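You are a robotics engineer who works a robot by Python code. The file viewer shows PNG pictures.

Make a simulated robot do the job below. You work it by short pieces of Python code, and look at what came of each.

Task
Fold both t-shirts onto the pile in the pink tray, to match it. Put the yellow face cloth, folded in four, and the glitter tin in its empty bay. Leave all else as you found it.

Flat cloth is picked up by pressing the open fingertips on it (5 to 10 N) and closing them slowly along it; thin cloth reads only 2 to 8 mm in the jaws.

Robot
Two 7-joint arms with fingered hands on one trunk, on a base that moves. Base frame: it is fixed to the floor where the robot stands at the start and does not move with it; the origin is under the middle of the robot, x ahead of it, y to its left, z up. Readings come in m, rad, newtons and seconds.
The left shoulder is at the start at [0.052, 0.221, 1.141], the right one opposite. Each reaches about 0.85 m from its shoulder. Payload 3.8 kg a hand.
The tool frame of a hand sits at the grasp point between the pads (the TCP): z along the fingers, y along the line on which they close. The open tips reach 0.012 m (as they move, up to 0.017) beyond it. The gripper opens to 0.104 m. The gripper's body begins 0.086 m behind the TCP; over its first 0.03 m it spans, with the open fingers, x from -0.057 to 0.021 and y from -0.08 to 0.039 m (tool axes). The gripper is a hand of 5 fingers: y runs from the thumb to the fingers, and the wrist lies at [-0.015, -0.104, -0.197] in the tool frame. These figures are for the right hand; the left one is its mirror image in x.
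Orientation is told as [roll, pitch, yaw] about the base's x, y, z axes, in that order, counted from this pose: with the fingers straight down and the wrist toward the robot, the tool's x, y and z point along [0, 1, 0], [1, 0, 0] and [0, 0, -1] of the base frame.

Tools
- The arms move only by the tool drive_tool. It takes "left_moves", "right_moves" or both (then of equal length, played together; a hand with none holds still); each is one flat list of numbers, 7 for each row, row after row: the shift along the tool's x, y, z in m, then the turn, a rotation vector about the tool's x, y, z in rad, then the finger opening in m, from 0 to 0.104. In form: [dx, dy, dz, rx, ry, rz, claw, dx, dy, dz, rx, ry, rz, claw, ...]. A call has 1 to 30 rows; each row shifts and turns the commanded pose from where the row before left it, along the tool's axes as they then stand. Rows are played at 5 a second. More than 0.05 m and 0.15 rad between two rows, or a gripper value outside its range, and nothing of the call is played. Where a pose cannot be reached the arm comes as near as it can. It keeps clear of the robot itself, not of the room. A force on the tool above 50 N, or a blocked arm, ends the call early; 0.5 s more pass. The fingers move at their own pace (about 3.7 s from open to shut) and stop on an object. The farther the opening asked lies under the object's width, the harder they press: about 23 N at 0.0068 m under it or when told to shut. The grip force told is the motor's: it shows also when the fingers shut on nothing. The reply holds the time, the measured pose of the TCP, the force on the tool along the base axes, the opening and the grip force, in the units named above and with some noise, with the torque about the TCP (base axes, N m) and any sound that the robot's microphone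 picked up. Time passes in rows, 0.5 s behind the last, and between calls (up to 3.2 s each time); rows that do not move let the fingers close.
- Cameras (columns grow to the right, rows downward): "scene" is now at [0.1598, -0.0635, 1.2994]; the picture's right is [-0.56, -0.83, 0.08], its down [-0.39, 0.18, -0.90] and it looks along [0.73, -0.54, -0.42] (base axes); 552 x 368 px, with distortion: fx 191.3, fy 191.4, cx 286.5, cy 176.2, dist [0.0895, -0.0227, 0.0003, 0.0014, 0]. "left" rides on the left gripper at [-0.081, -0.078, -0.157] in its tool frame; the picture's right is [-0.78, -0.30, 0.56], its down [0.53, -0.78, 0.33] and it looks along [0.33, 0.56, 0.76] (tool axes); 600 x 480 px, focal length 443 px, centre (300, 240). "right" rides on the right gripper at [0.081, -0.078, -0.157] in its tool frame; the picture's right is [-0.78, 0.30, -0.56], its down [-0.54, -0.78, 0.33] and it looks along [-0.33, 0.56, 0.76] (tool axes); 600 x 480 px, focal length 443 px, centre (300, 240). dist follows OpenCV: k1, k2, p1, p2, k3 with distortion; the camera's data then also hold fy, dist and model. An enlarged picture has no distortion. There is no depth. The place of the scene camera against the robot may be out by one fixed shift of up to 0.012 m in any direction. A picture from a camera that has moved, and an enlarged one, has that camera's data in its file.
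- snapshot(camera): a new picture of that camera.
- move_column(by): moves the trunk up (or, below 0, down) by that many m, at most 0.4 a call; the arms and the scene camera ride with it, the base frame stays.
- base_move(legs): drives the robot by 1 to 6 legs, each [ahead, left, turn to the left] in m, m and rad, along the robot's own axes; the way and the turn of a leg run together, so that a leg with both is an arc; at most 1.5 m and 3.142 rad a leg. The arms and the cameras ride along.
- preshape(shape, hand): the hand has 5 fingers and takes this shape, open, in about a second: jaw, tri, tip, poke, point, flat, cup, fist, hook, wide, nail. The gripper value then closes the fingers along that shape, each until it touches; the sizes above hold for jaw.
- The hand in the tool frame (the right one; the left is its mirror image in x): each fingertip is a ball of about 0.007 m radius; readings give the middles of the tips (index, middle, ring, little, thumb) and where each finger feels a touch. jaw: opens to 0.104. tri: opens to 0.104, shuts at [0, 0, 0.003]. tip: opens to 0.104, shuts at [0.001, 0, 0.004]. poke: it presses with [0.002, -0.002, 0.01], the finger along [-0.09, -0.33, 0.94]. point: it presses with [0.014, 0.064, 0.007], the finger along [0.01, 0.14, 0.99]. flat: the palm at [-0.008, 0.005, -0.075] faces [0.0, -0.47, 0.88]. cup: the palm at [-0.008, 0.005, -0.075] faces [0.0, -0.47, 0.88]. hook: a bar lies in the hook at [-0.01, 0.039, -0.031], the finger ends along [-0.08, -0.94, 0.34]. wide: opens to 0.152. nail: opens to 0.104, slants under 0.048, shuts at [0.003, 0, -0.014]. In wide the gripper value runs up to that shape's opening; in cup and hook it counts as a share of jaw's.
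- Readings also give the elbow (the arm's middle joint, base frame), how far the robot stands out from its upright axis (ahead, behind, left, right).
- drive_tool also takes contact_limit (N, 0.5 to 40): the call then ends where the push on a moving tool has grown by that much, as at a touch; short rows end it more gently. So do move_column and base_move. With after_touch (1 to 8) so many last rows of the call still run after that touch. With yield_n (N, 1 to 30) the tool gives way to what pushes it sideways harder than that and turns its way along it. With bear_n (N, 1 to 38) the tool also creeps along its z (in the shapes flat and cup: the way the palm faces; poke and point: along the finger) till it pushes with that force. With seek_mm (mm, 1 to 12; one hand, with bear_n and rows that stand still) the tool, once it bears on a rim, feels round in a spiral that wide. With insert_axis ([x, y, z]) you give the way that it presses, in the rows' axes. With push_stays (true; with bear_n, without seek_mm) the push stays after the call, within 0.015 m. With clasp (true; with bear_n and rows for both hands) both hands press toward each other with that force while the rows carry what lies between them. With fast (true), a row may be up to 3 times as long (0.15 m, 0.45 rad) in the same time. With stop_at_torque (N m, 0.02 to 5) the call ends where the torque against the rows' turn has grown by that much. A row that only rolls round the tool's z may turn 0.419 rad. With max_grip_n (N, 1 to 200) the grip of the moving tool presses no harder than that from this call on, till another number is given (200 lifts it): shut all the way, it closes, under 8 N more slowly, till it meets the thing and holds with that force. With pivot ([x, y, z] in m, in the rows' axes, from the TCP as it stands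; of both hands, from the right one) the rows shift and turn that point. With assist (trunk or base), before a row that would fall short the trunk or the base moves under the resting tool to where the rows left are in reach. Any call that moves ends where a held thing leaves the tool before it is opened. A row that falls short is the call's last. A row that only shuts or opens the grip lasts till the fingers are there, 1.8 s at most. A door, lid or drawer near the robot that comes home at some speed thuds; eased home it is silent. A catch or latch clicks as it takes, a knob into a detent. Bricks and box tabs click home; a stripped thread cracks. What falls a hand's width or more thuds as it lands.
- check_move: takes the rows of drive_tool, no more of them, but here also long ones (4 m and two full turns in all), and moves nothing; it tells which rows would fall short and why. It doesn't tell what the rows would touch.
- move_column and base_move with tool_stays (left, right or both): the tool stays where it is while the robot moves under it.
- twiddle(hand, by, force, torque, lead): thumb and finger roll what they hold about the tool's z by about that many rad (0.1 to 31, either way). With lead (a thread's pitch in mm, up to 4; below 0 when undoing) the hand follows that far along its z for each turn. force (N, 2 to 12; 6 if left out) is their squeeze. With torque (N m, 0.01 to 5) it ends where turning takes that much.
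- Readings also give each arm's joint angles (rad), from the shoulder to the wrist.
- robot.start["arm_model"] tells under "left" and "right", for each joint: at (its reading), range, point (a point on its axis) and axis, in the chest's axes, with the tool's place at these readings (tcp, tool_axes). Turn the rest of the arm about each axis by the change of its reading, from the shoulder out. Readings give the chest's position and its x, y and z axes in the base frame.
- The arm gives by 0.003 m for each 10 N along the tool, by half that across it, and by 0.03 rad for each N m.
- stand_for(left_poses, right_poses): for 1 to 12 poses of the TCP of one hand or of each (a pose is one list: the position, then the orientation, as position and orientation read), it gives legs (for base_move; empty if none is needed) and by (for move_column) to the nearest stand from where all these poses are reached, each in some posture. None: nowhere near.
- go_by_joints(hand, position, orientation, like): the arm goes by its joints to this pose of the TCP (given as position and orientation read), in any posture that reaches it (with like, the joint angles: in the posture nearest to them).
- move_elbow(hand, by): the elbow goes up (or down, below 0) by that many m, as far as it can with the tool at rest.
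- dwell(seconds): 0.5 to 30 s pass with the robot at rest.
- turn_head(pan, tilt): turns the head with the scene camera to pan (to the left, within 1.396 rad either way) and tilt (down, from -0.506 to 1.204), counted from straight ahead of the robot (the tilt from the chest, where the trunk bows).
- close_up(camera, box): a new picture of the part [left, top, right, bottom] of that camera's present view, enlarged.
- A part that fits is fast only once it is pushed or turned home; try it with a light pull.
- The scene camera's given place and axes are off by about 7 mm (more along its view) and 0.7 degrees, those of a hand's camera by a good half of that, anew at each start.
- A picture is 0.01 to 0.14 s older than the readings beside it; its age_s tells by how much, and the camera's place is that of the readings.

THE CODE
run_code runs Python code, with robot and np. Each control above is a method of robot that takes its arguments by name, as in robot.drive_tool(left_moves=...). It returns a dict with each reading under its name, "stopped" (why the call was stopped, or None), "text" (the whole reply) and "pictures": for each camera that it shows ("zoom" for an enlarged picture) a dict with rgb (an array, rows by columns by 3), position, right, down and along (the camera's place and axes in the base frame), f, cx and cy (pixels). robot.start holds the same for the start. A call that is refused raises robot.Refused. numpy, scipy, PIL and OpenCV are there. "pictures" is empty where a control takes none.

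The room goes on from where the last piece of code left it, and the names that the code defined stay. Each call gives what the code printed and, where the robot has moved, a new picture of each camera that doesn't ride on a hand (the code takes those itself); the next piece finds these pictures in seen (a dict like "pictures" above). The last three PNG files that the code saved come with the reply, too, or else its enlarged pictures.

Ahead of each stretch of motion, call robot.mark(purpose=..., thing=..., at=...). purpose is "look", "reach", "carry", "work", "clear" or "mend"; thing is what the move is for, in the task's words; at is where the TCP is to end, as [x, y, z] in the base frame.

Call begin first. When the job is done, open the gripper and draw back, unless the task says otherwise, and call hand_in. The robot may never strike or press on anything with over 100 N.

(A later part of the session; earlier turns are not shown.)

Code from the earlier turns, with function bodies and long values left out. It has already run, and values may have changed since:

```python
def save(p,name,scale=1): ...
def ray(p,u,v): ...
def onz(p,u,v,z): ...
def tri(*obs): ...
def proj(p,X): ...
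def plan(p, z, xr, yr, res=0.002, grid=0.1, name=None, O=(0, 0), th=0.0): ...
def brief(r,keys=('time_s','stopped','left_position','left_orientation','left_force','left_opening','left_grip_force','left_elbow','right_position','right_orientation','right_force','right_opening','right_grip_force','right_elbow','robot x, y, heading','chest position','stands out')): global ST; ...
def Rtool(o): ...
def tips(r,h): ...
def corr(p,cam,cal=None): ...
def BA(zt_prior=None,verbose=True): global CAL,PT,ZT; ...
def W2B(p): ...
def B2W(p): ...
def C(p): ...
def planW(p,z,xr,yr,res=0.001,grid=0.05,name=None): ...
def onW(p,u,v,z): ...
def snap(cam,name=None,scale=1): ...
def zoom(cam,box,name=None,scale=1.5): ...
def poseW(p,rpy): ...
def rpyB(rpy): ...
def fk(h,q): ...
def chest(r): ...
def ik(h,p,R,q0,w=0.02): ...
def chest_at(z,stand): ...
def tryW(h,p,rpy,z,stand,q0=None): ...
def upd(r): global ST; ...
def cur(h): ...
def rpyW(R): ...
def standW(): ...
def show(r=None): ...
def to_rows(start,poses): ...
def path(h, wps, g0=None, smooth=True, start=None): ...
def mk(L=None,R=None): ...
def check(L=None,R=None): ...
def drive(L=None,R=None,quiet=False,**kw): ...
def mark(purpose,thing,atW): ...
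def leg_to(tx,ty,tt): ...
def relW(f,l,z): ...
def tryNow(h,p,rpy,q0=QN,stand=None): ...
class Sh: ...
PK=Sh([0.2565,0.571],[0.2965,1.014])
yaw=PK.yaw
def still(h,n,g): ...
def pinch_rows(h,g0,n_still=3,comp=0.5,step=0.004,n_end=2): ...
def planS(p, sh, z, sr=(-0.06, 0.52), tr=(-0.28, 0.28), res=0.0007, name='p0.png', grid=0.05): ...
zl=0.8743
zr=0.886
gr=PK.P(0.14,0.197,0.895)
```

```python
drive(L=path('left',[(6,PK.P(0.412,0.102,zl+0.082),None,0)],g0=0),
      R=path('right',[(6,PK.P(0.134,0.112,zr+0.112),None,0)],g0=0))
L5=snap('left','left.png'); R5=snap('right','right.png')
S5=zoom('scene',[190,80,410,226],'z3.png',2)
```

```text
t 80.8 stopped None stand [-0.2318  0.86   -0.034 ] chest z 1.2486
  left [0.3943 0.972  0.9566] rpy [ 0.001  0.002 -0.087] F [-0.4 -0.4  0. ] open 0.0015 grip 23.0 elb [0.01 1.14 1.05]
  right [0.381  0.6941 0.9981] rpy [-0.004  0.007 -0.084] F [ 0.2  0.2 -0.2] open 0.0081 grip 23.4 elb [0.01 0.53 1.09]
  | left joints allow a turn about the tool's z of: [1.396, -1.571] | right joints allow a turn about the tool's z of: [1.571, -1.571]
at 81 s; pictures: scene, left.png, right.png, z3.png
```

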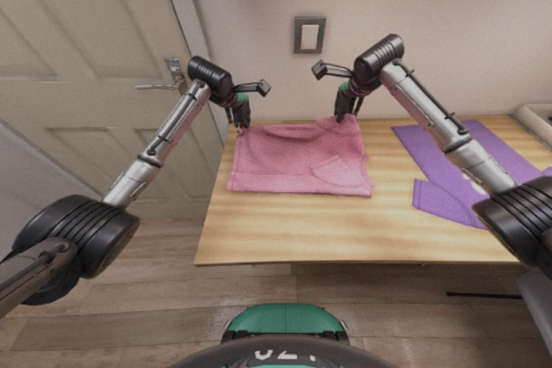

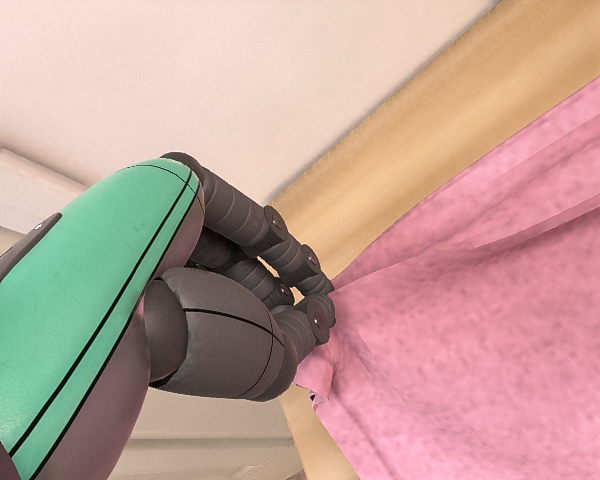

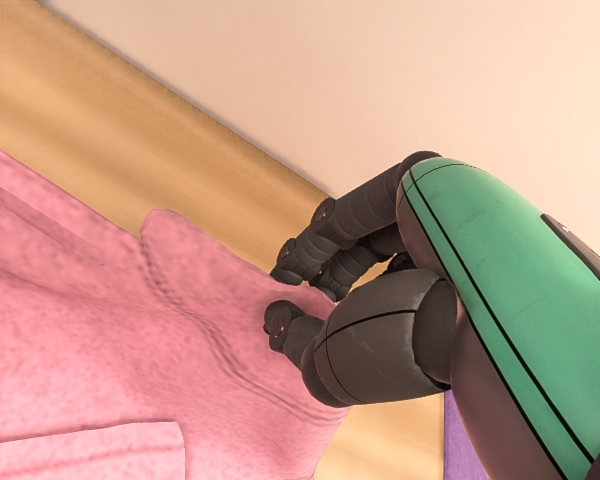

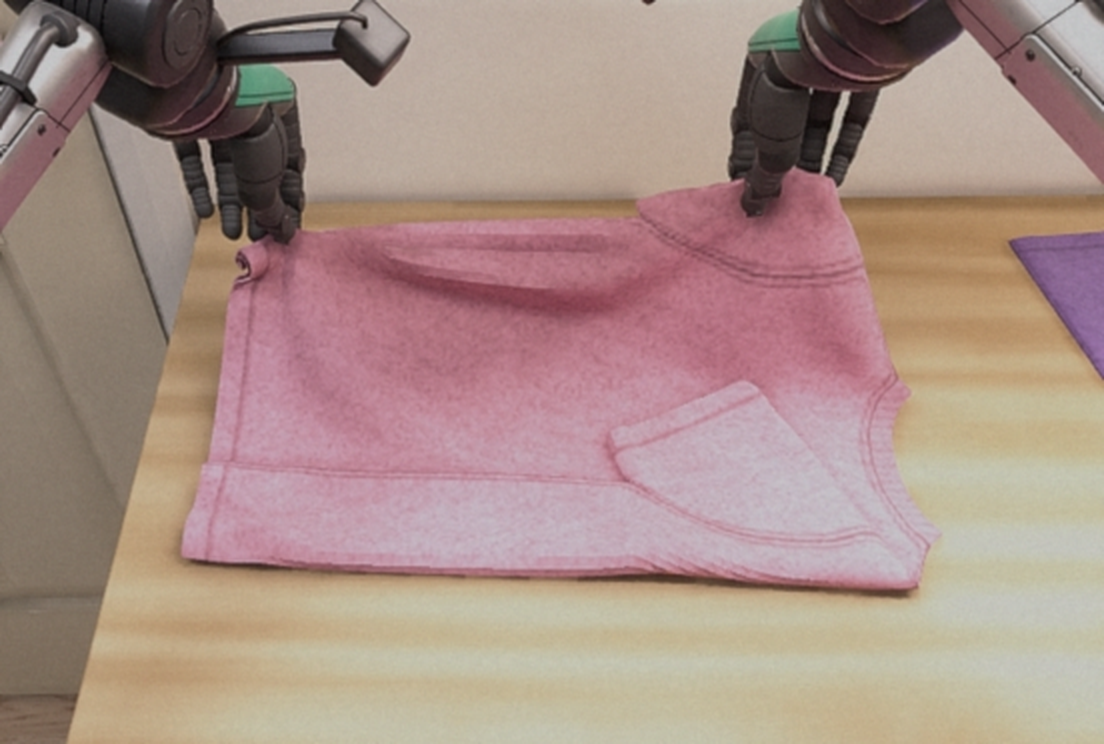

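```python
drive(L=path('left',[(4,PK.P(0.413,0.066,zl+0.07),[0,-0.25,yaw],0),(3,PK.P(0.413,0.042,zl+0.045),[0,-0.4,yaw],0),(3,PK.P(0.412,0.034,zl+0.02),[0,-0.45,yaw],0)],g0=0),
      R=path('right',[(4,PK.P(0.133,0.052,zr+0.092),[0,-0.25,yaw],0),(3,PK.P(0.133,0.013,zr+0.058),[0,-0.4,yaw],0),(3,PK.P(0.135,0.0,zr+0.026),[0,-0.45,yaw],0)],g0=0))
L5=snap('left','left.png')
S5=zoom('scene',[190,100,410,246],'z3.png',2)
planS(S5,PK,0.877)
```

```text
t 87.7 stopped None stand [-0.2318  0.86   -0.036 ] chest z 1.2484
  left [0.3279 0.9792 0.8946] rpy [-0.002 -0.449 -0.094] F [-0.2 -0.1  0. ] open 0.0015 grip 23.1 elb [-0.12  1.2   0.99]
  right [0.2686 0.7053 0.9128] rpy [ 0.009 -0.443 -0.094] F [ 0.3 -0.1  0.9] open 0.0078 grip 22.9 elb [-0.13  0.46  1.03]
  | left joints allow a turn about the tool's z of: [4.189, -1.222] | right joints allow a turn about the tool's z of: [1.92, -4.712]
at 88 s; pictures: scene, left.png, z3.png, p0.png
```

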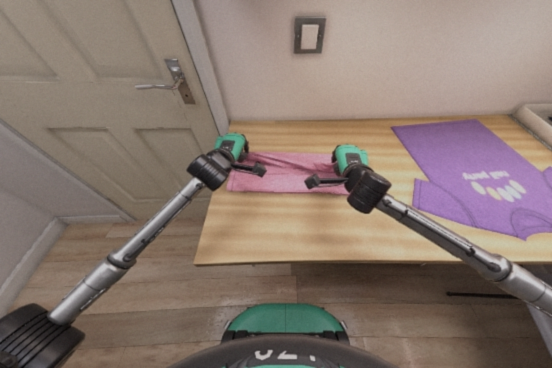

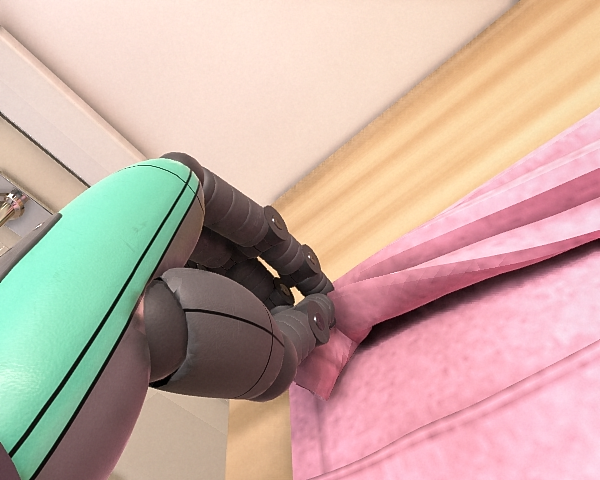

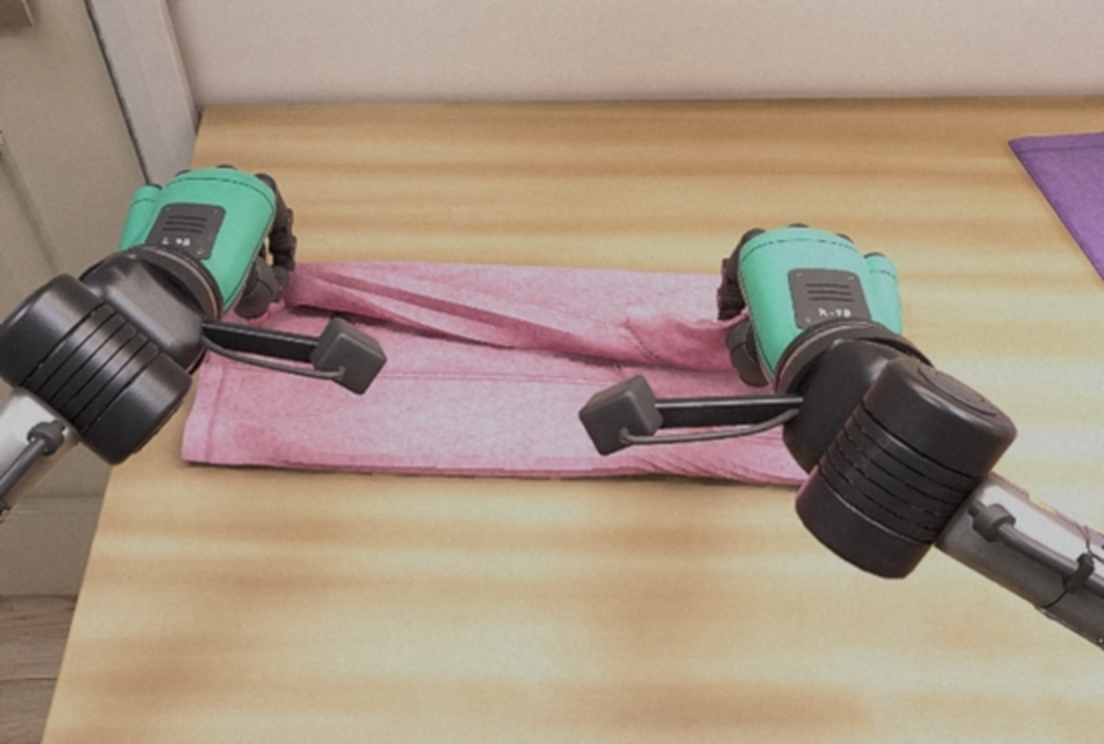

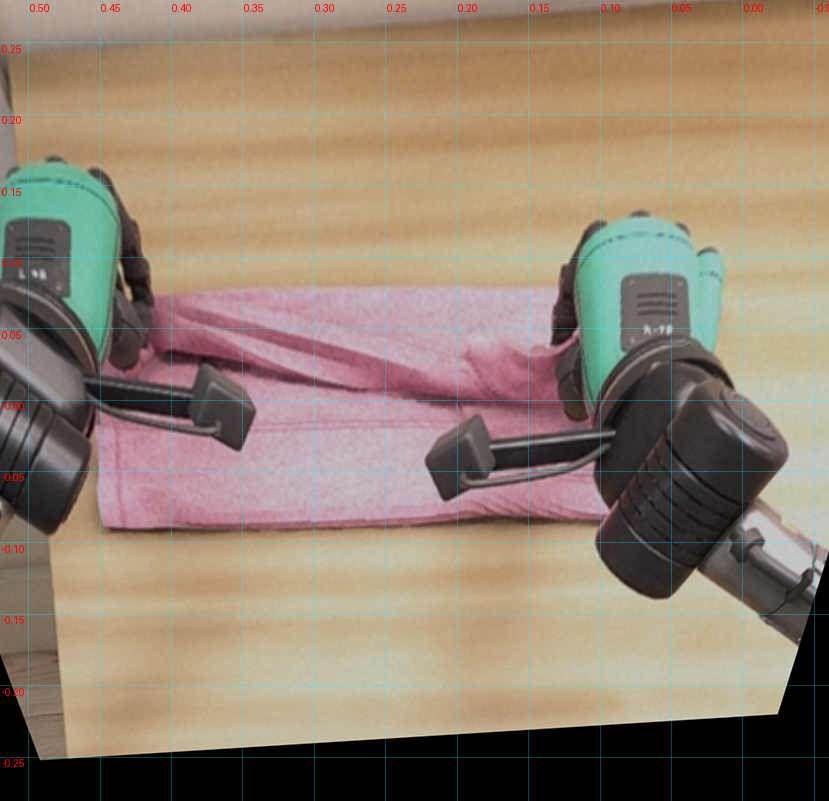

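```python
R5=snap('right','right.png')
z=zoom('scene',[240,135,340,200],'z2.png',2)
z=zoom('left',[280,80,600,400],'z1.png',1.5)
```

```text
at 88 s; pictures: right.png, z2.png, z1.png
```

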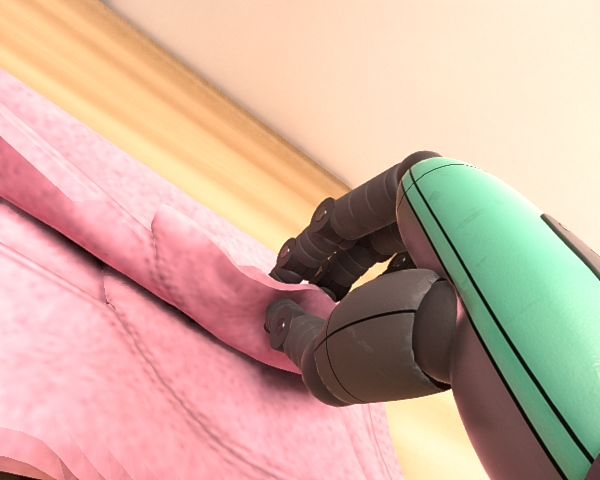

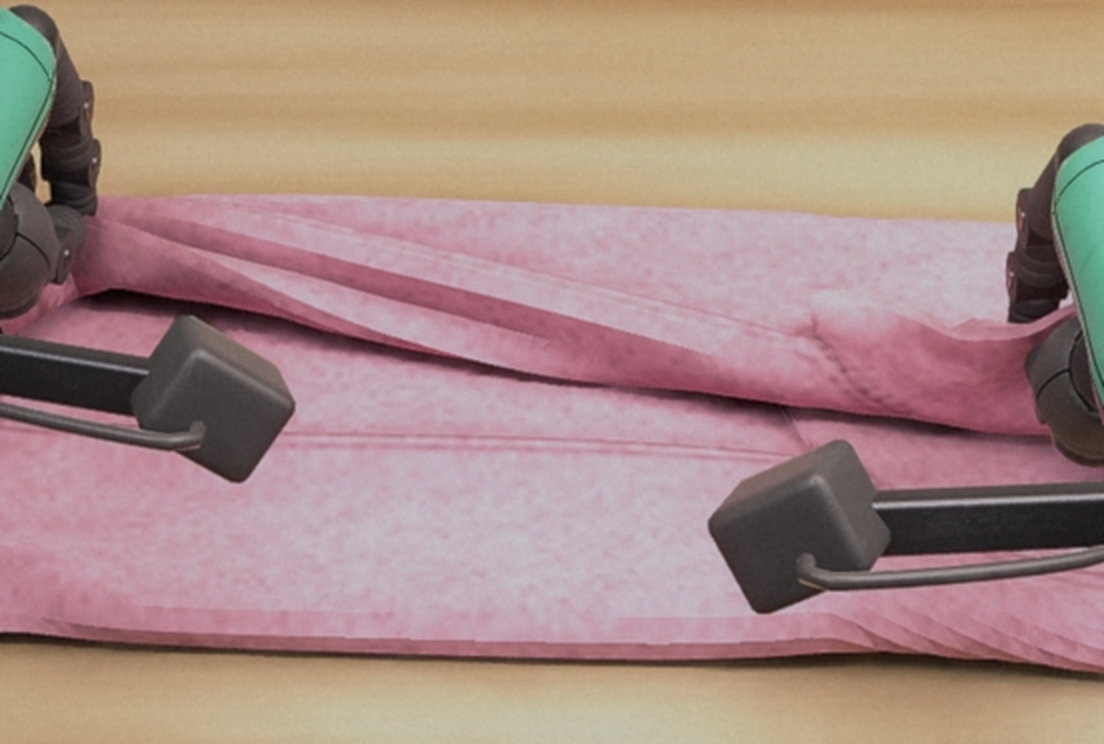

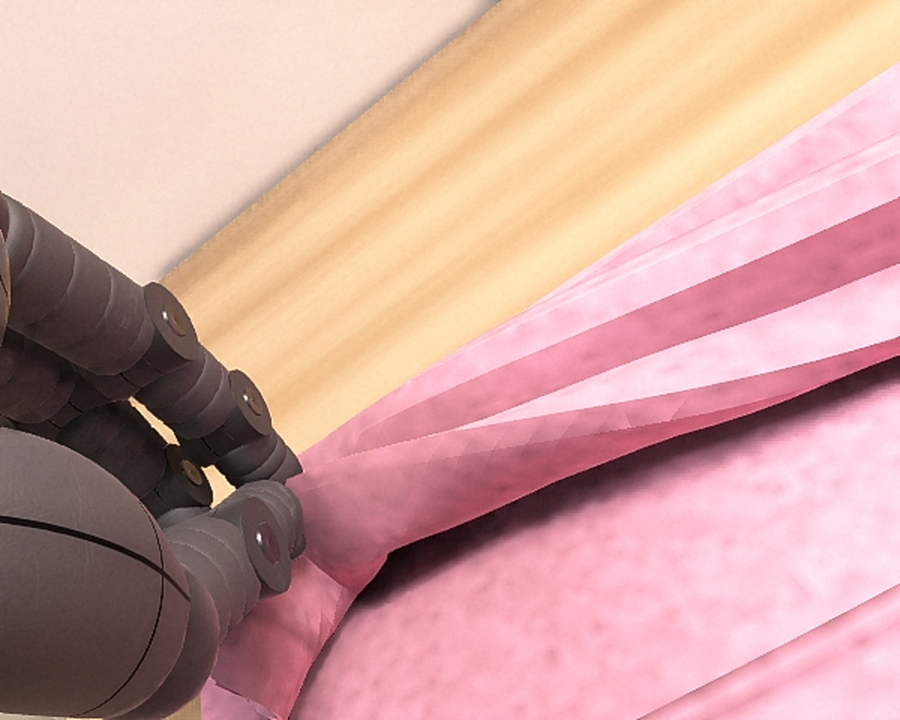

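```python
mark('mend','pink t-shirt, far side',PK.P(0.135,0.11,0.945))
drive(L=path('left',[(4,PK.P(0.413,0.075,zl+0.068),[0,-0.45,yaw],0),(4,PK.P(0.414,0.132,zl+0.055),[0,-0.5,yaw],0),(3,PK.P(0.414,0.135,zl+0.04),[0,-0.55,yaw],0)],g0=0),
      R=path('right',[(4,PK.P(0.133,0.065,zr+0.09),[0,-0.45,yaw],0),(4,PK.P(0.133,0.155,zr+0.07),[0,-0.5,yaw],0),(3,PK.P(0.134,0.16,zr+0.052),[0,-0.55,yaw],0)],g0=0))
L5=snap('left','left.png');R5=snap('right','right.png')
S5=zoom('scene',[190,90,410,236],'z3.png',2)
```

```text
t 90.4 stopped None stand [-0.2318  0.86   -0.036 ] chest z 1.2481
  left [0.4286 0.9709 0.9143] rpy [ 0.002 -0.55  -0.089] F [-0.1  0.1 -0.1] open 0.0011 grip 22.7 elb [-0.05  1.15  1.  ]
  right [0.4278 0.6897 0.938 ] rpy [-0.007 -0.55  -0.085] F [ 0.6 -0.4  1. ] open 0.0078 grip 23.0 elb [-0.04  0.52  1.04]
  | left joints allow a turn about the tool's z of: [0.698, -2.443] | right joints allow a turn about the tool's z of: [2.269, -0.873]
at 91 s; pictures: scene, left.png, right.png, z3.png
```

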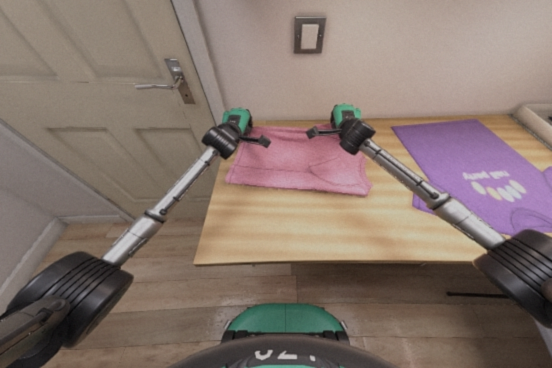

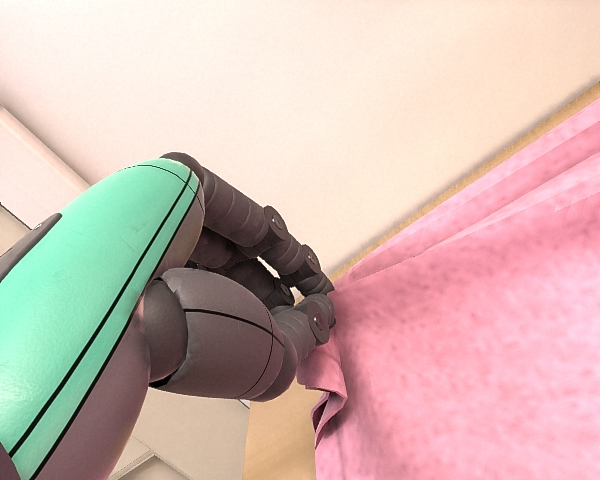

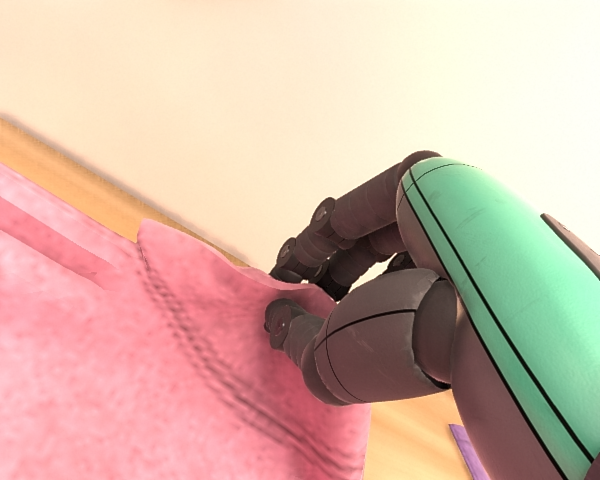

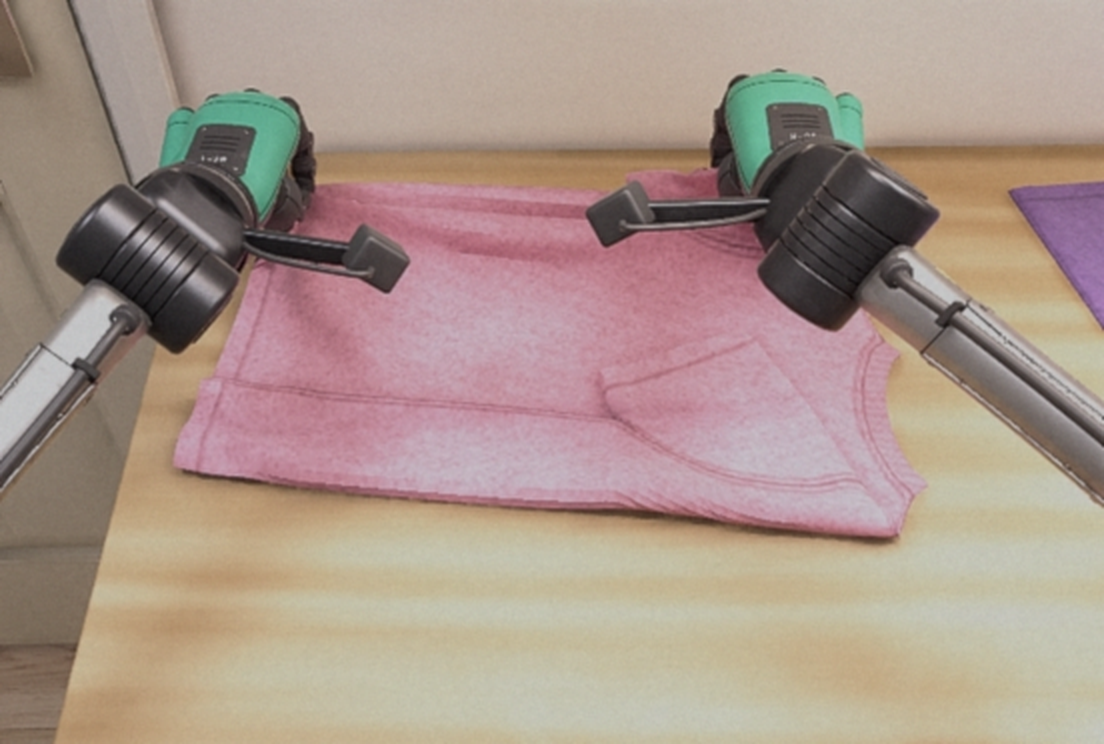

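```python
a=onW(S5,174/2,469/2,0.877); b=onW(S5,897/2,538/2,0.877); c1=onW(S5,927/2,487/2,0.876); c2=onW(S5,901/2,354/2,0.876)
print([PK.inv(x) for x in (a,b,c1,c2)])
cc=(c1+c2)/2
d=(a-b)[:2]; d/=np.linalg.norm(d)
PK=Sh(cc,cc[:2]+0.44*d); yaw=PK.yaw; print(yaw,PK.o,[PK.inv(x) for x in (a,b,c1,c2)],PK.inv(cur('left')[0]),PK.inv(cur('right')[0]))
planS(S5,PK,0.877)
```

```text
[array([ 0.4591, -0.0612]), array([ 0.0452, -0.0833]), array([ 0.0207, -0.0463]), array([0.0152, 0.0593])]
-0.1433855202660934 [0.2646 0.5883] [array([ 0.4369, -0.0912]), array([ 0.0224, -0.0912]), array([-0.0001, -0.0529]), array([0.0001, 0.0529])] [0.4021 0.1076] [0.1237 0.1471]
at 91 s; pictures: p0.png
```

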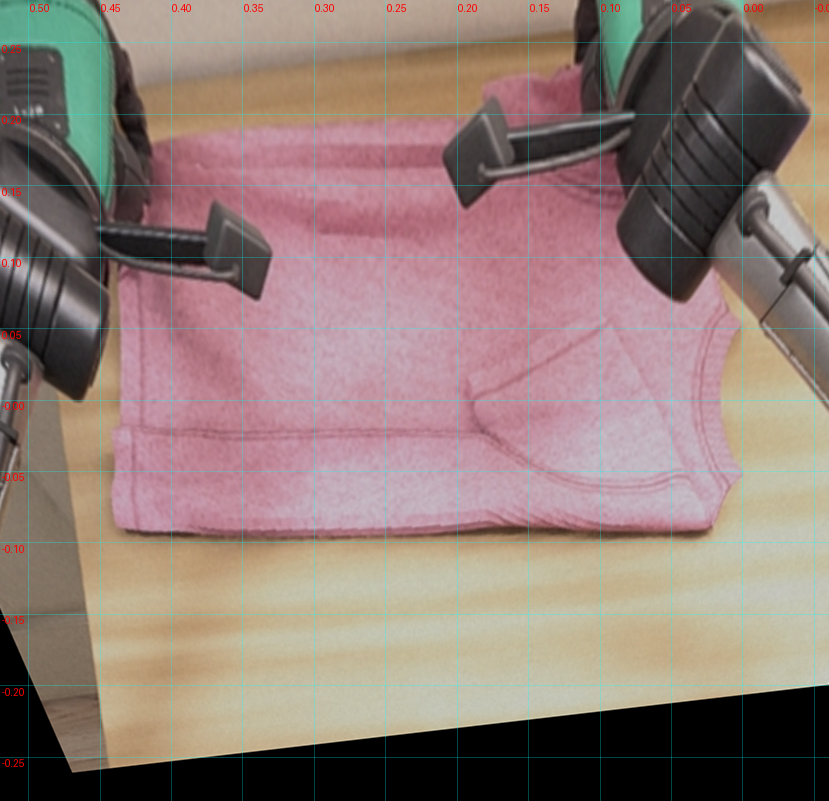

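```python
mark('work','pink t-shirt, fold the far side in',PK.P(0.124,0.028,0.91))
drive(L=path('left',[(4,PK.P(0.403,0.085,zl+0.038),[0,-0.55,yaw],0),(3,PK.P(0.403,0.06,zl+0.03),[0,-0.5,yaw],0),(3,PK.P(0.403,0.047,zl+0.02),[0,-0.45,yaw],0)],g0=0),
      R=path('right',[(4,PK.P(0.123,0.10,zr+0.06),[0,-0.55,yaw],0),(3,PK.P(0.123,0.055,zr+0.046),[0,-0.5,yaw],0),(3,PK.P(0.124,0.028,zr+0.027),[0,-0.45,yaw],0)],g0=0))
L5=snap('left','left.png');R5=snap('right')
S5=zoom('scene',[190,90,410,236],'z3.png',2)
planS(S5,PK,0.88)
```

```text
t 93.2 stopped None stand [-0.2318  0.86   -0.036 ] chest z 1.2483
  left [0.3685 0.9805 0.8941] rpy [-0.002 -0.455 -0.142] F [0.2 0.2 0.2] open 0.0011 grip 23.2 elb [-0.09  1.19  1.  ]
  right [0.31   0.7073 0.9126] rpy [ 0.003 -0.454 -0.147] F [ 0.5 -0.4  1. ] open 0.0078 grip 23.4 elb [-0.11  0.49  1.02]
  | left joints allow a turn about the tool's z of: [0.873, -1.571] | right joints allow a turn about the tool's z of: [2.269, -4.363]
at 94 s; pictures: scene, left.png, z3.png, p0.png
```

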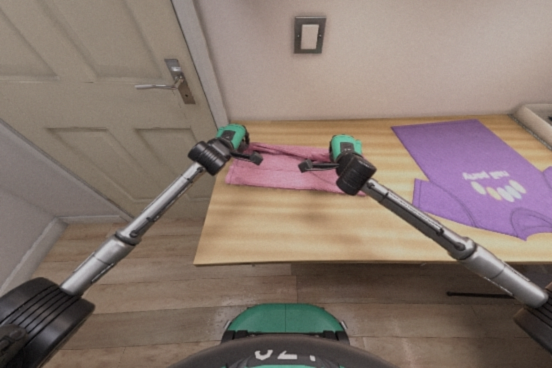

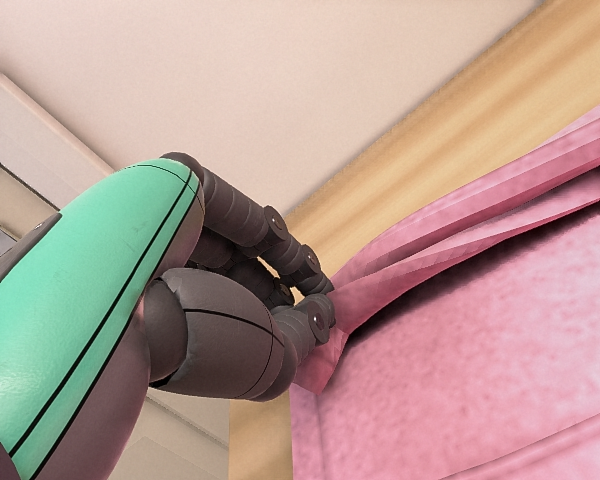

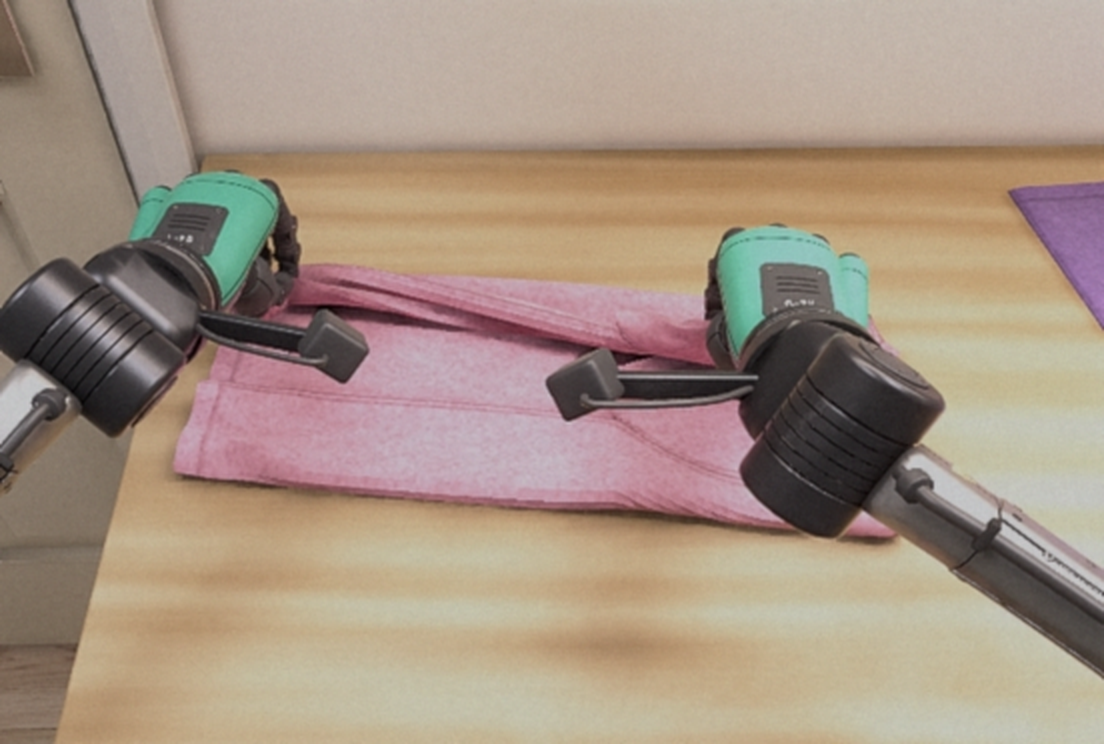

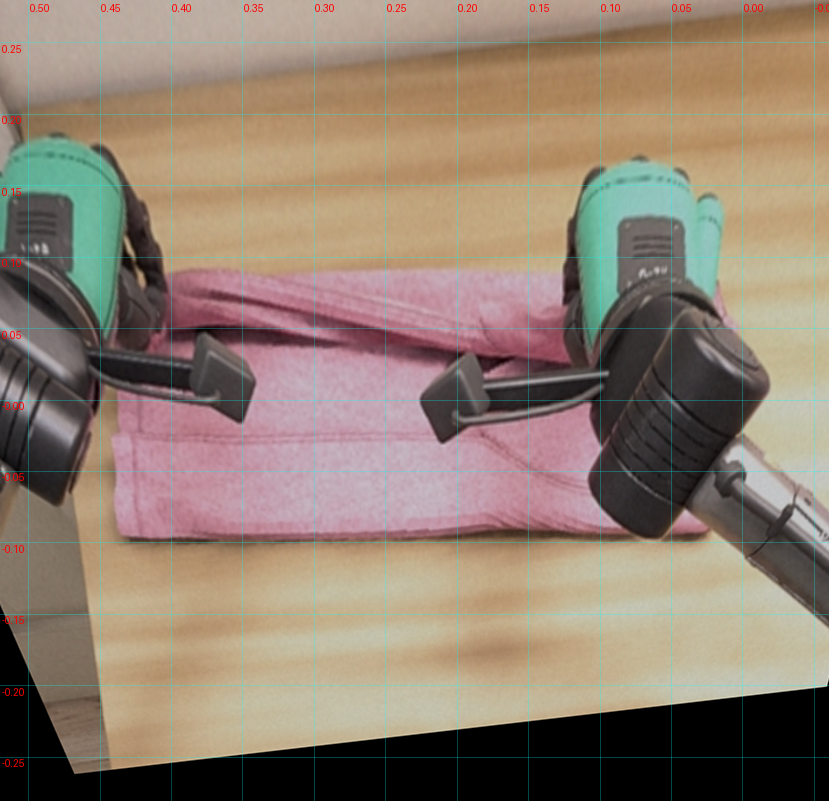

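```python
mark('clear','pink t-shirt, far side',PK.P(0.124,0.06,0.96))
drive(L=path('left',[(5,PK.P(0.403,0.04,zl+0.022),[0,-0.25,yaw],0.025),(4,PK.P(0.403,0.055,zl+0.075),[0,0,yaw],0.03)],g0=0),
      R=path('right',[(5,PK.P(0.124,0.018,zr+0.028),[0,-0.25,yaw],0.03),(4,PK.P(0.124,0.04,zr+0.08),[0,0,yaw],0.03)],g0=0))
L5=snap('left','left.png');R5=snap('right','right.png')
S5=zoom('scene',[190,90,410,236],'z3.png',2)
```

```text
t 96.6 stopped None stand [-0.2318  0.86   -0.036 ] chest z 1.2484
  left [0.3772 0.9792 0.9493] rpy [-0.002  0.002 -0.143] F [ 0.2 -0.2  0. ] open 0.0278 grip 0.1 elb [0.   1.17 1.05]
  right [0.3219 0.7056 0.9661] rpy [ 0.    -0.001 -0.141] F [-0.2 -0.2 -0.1] open 0.0289 grip 0.1 elb [-0.03  0.51  1.06]
  | left joints allow a turn about the tool's z of: [1.571, -1.745] | right joints allow a turn about the tool's z of: [0.873, -2.443]
at 97 s; pictures: scene, left.png, right.png, z3.png
```

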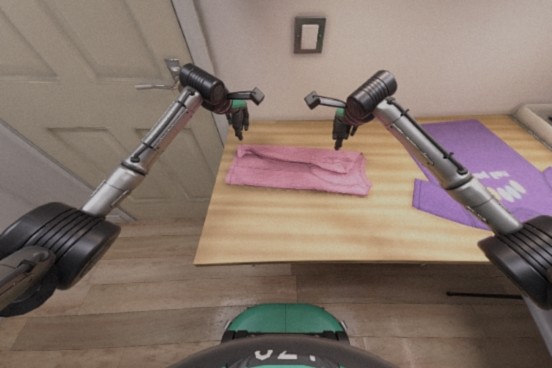

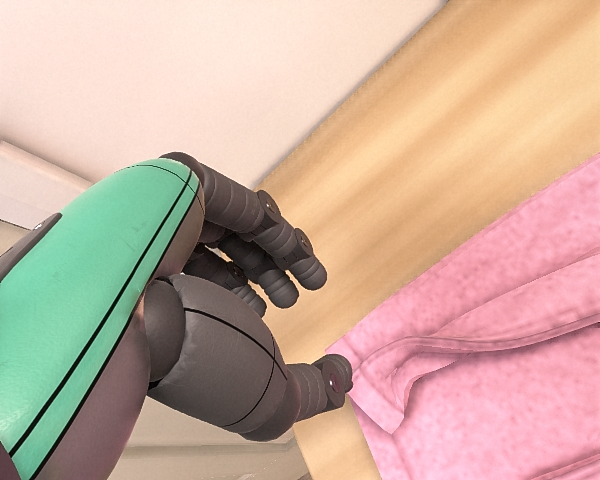

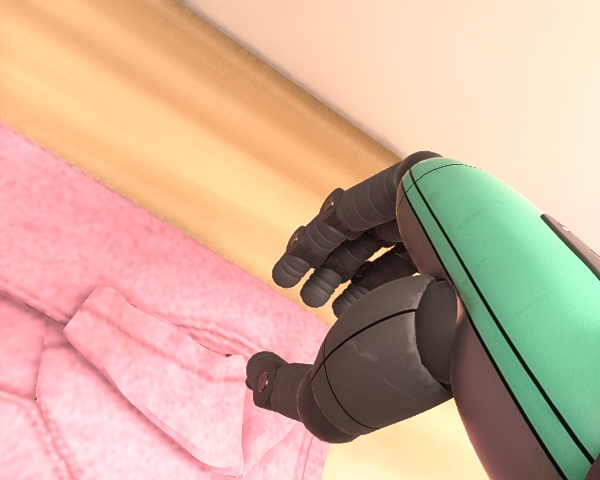

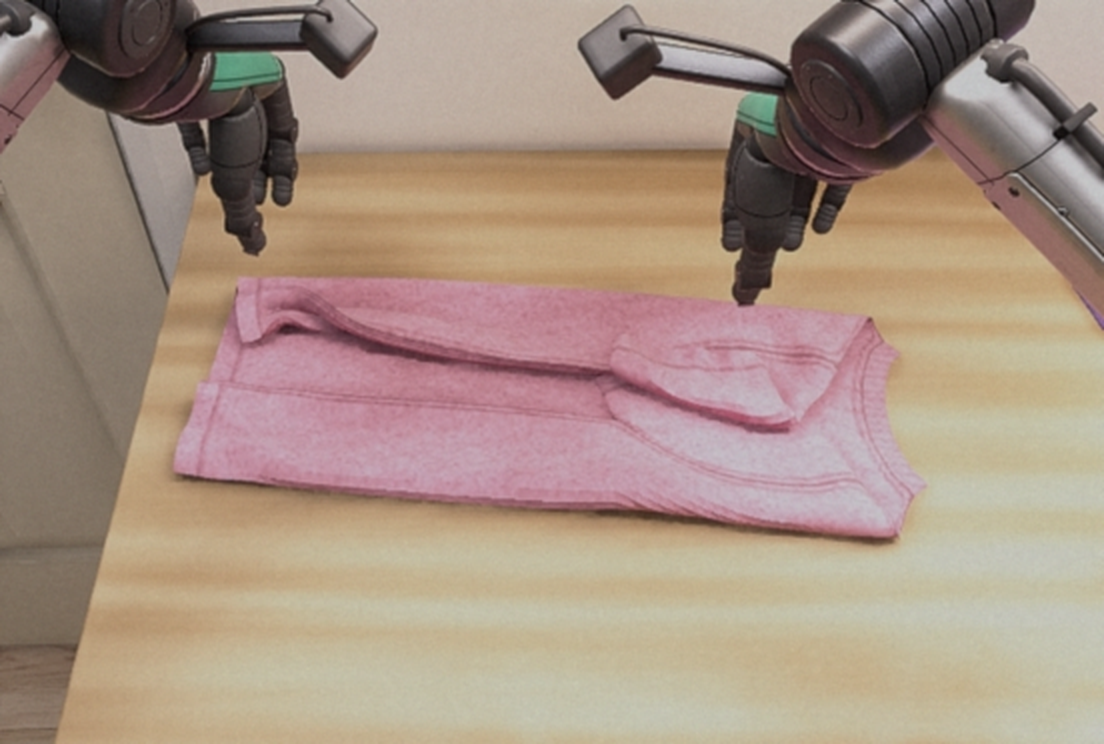

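```python
planS(S5,PK,0.88)
mark('work','pink t-shirt, smooth the far flap',PK.P(0.12,-0.06,0.93))
drive(L=path('left',[(4,PK.P(0.385,0.088,zl+0.028),None,0.02),(2,PK.P(0.385,0.083,zl+0.011),None,0.02),(4,PK.P(0.385,0.035,zl+0.009),None,0.02),(4,PK.P(0.385,-0.012,zl+0.010),None,0.02),(3,PK.P(0.385,-0.035,zl+0.03),None,0.02),(3,PK.P(0.39,-0.04,zl+0.085),None,0.03)]),
      R=path('right',[(4,PK.P(0.122,0.088,zr+0.03),None,0.02),(2,PK.P(0.122,0.083,zr+0.013),None,0.02),(4,PK.P(0.122,0.03,zr+0.012),None,0.02),(4,PK.P(0.122,-0.025,zr+0.013),None,0.02),(3,PK.P(0.122,-0.065,zr+0.017),None,0.02),(3,PK.P(0.11,-0.07,zr+0.08),None,0.03)]))
L5=snap('left');R5=snap('right','right.png')
S5=zoom('scene',[190,90,410,236],'z3.png',2)
planS(S5,PK,0.88)
```

```text
t 99.5 stopped stopped in row 13 (left hand): the held thing left the tool; the commanded pose is now the measured one stand [-0.2318  0.86   -0.036 ] chest z 1.2481
  left [0.3197 0.9694 0.8846] rpy [-0.004  0.    -0.141] F [0.2 0.1 0.1] open 0.0189 grip 0.1 elb [-0.04  1.19  1.02]
  right [0.2725 0.7111 0.8978] rpy [ 0.004 -0.003 -0.145] F [ 0.  -0.3  0.1] open 0.0207 grip 0.0 elb [-0.08  0.5   1.03]
  | left joints allow a turn about the tool's z of: [2.094, -2.269] | right joints allow a turn about the tool's z of: [1.396, -3.665] | stopped in row 13 (left hand): the held thing left the tool; the commanded pose is now the measured one
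at 100 s; pictures: scene, right.png, z3.png, p0.png
```

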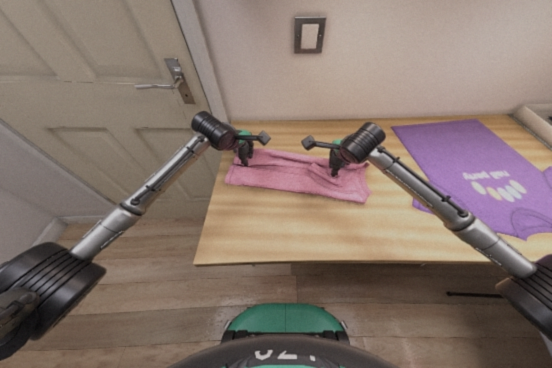

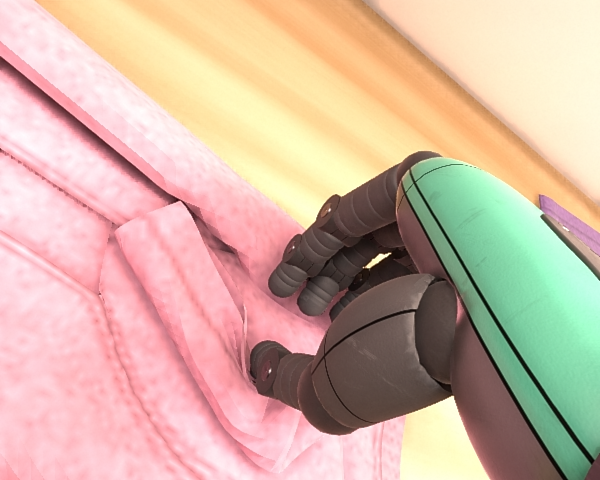

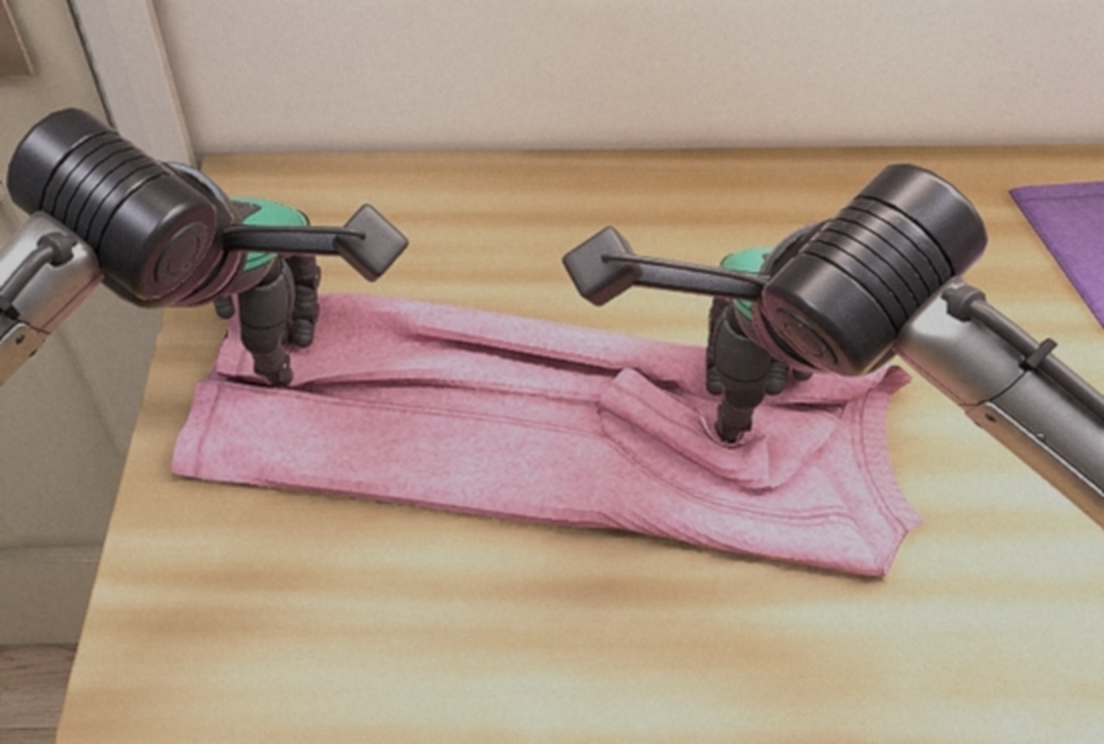

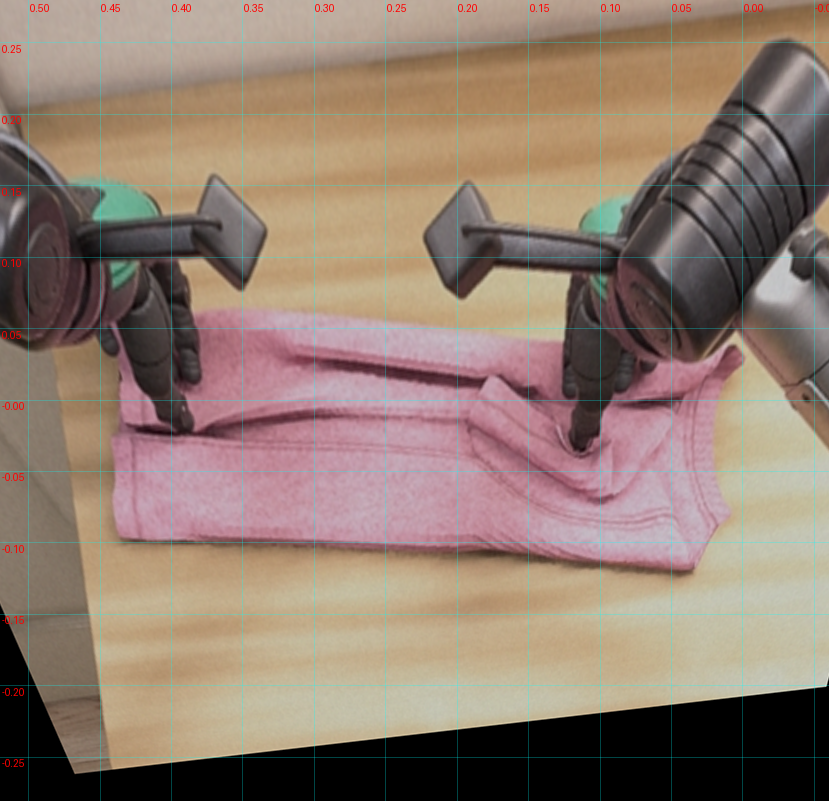

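```python
mark('mend','pink t-shirt, far side',PK.P(0.122,0.0,0.98))
pl,_=cur('left');pr,_=cur('right')
drive(L=path('left',[(3,pl+[0.003,0,0.03],None,0.024),(4,pl+[0.02,0,0.10],None,0.03)]),R=path('right',[(3,pr+[0.006,0,0.03],None,0.024),(4,pr+[0.04,0,0.10],None,0.03)]))
L5=snap('left');R5=snap('right','right.png')
S5=zoom('scene',[215,120,385,233],'z3.png',2)
planS(S5,PK,0.88,tr=(-0.16,0.14),res=0.0005)
```

```text
t 102.0 stopped None stand [-0.2318  0.86   -0.036 ] chest z 1.248
  left [0.34   0.9691 0.9843] rpy [-0.002  0.004 -0.143] F [-0.1 -0.3  0.2] open 0.0292 grip 0.0 elb [-0.    1.18  1.05]
  right [0.3132 0.711  0.998 ] rpy [ 0.    -0.002 -0.141] F [-0.1 -0.4 -0.2] open 0.03 grip 0.0 elb [-0.02  0.52  1.06]
  | left joints allow a turn about the tool's z of: [2.094, -1.571] | right joints allow a turn about the tool's z of: [0.698, -2.618]
at 102 s; pictures: scene, right.png, z3.png, p0.png
```

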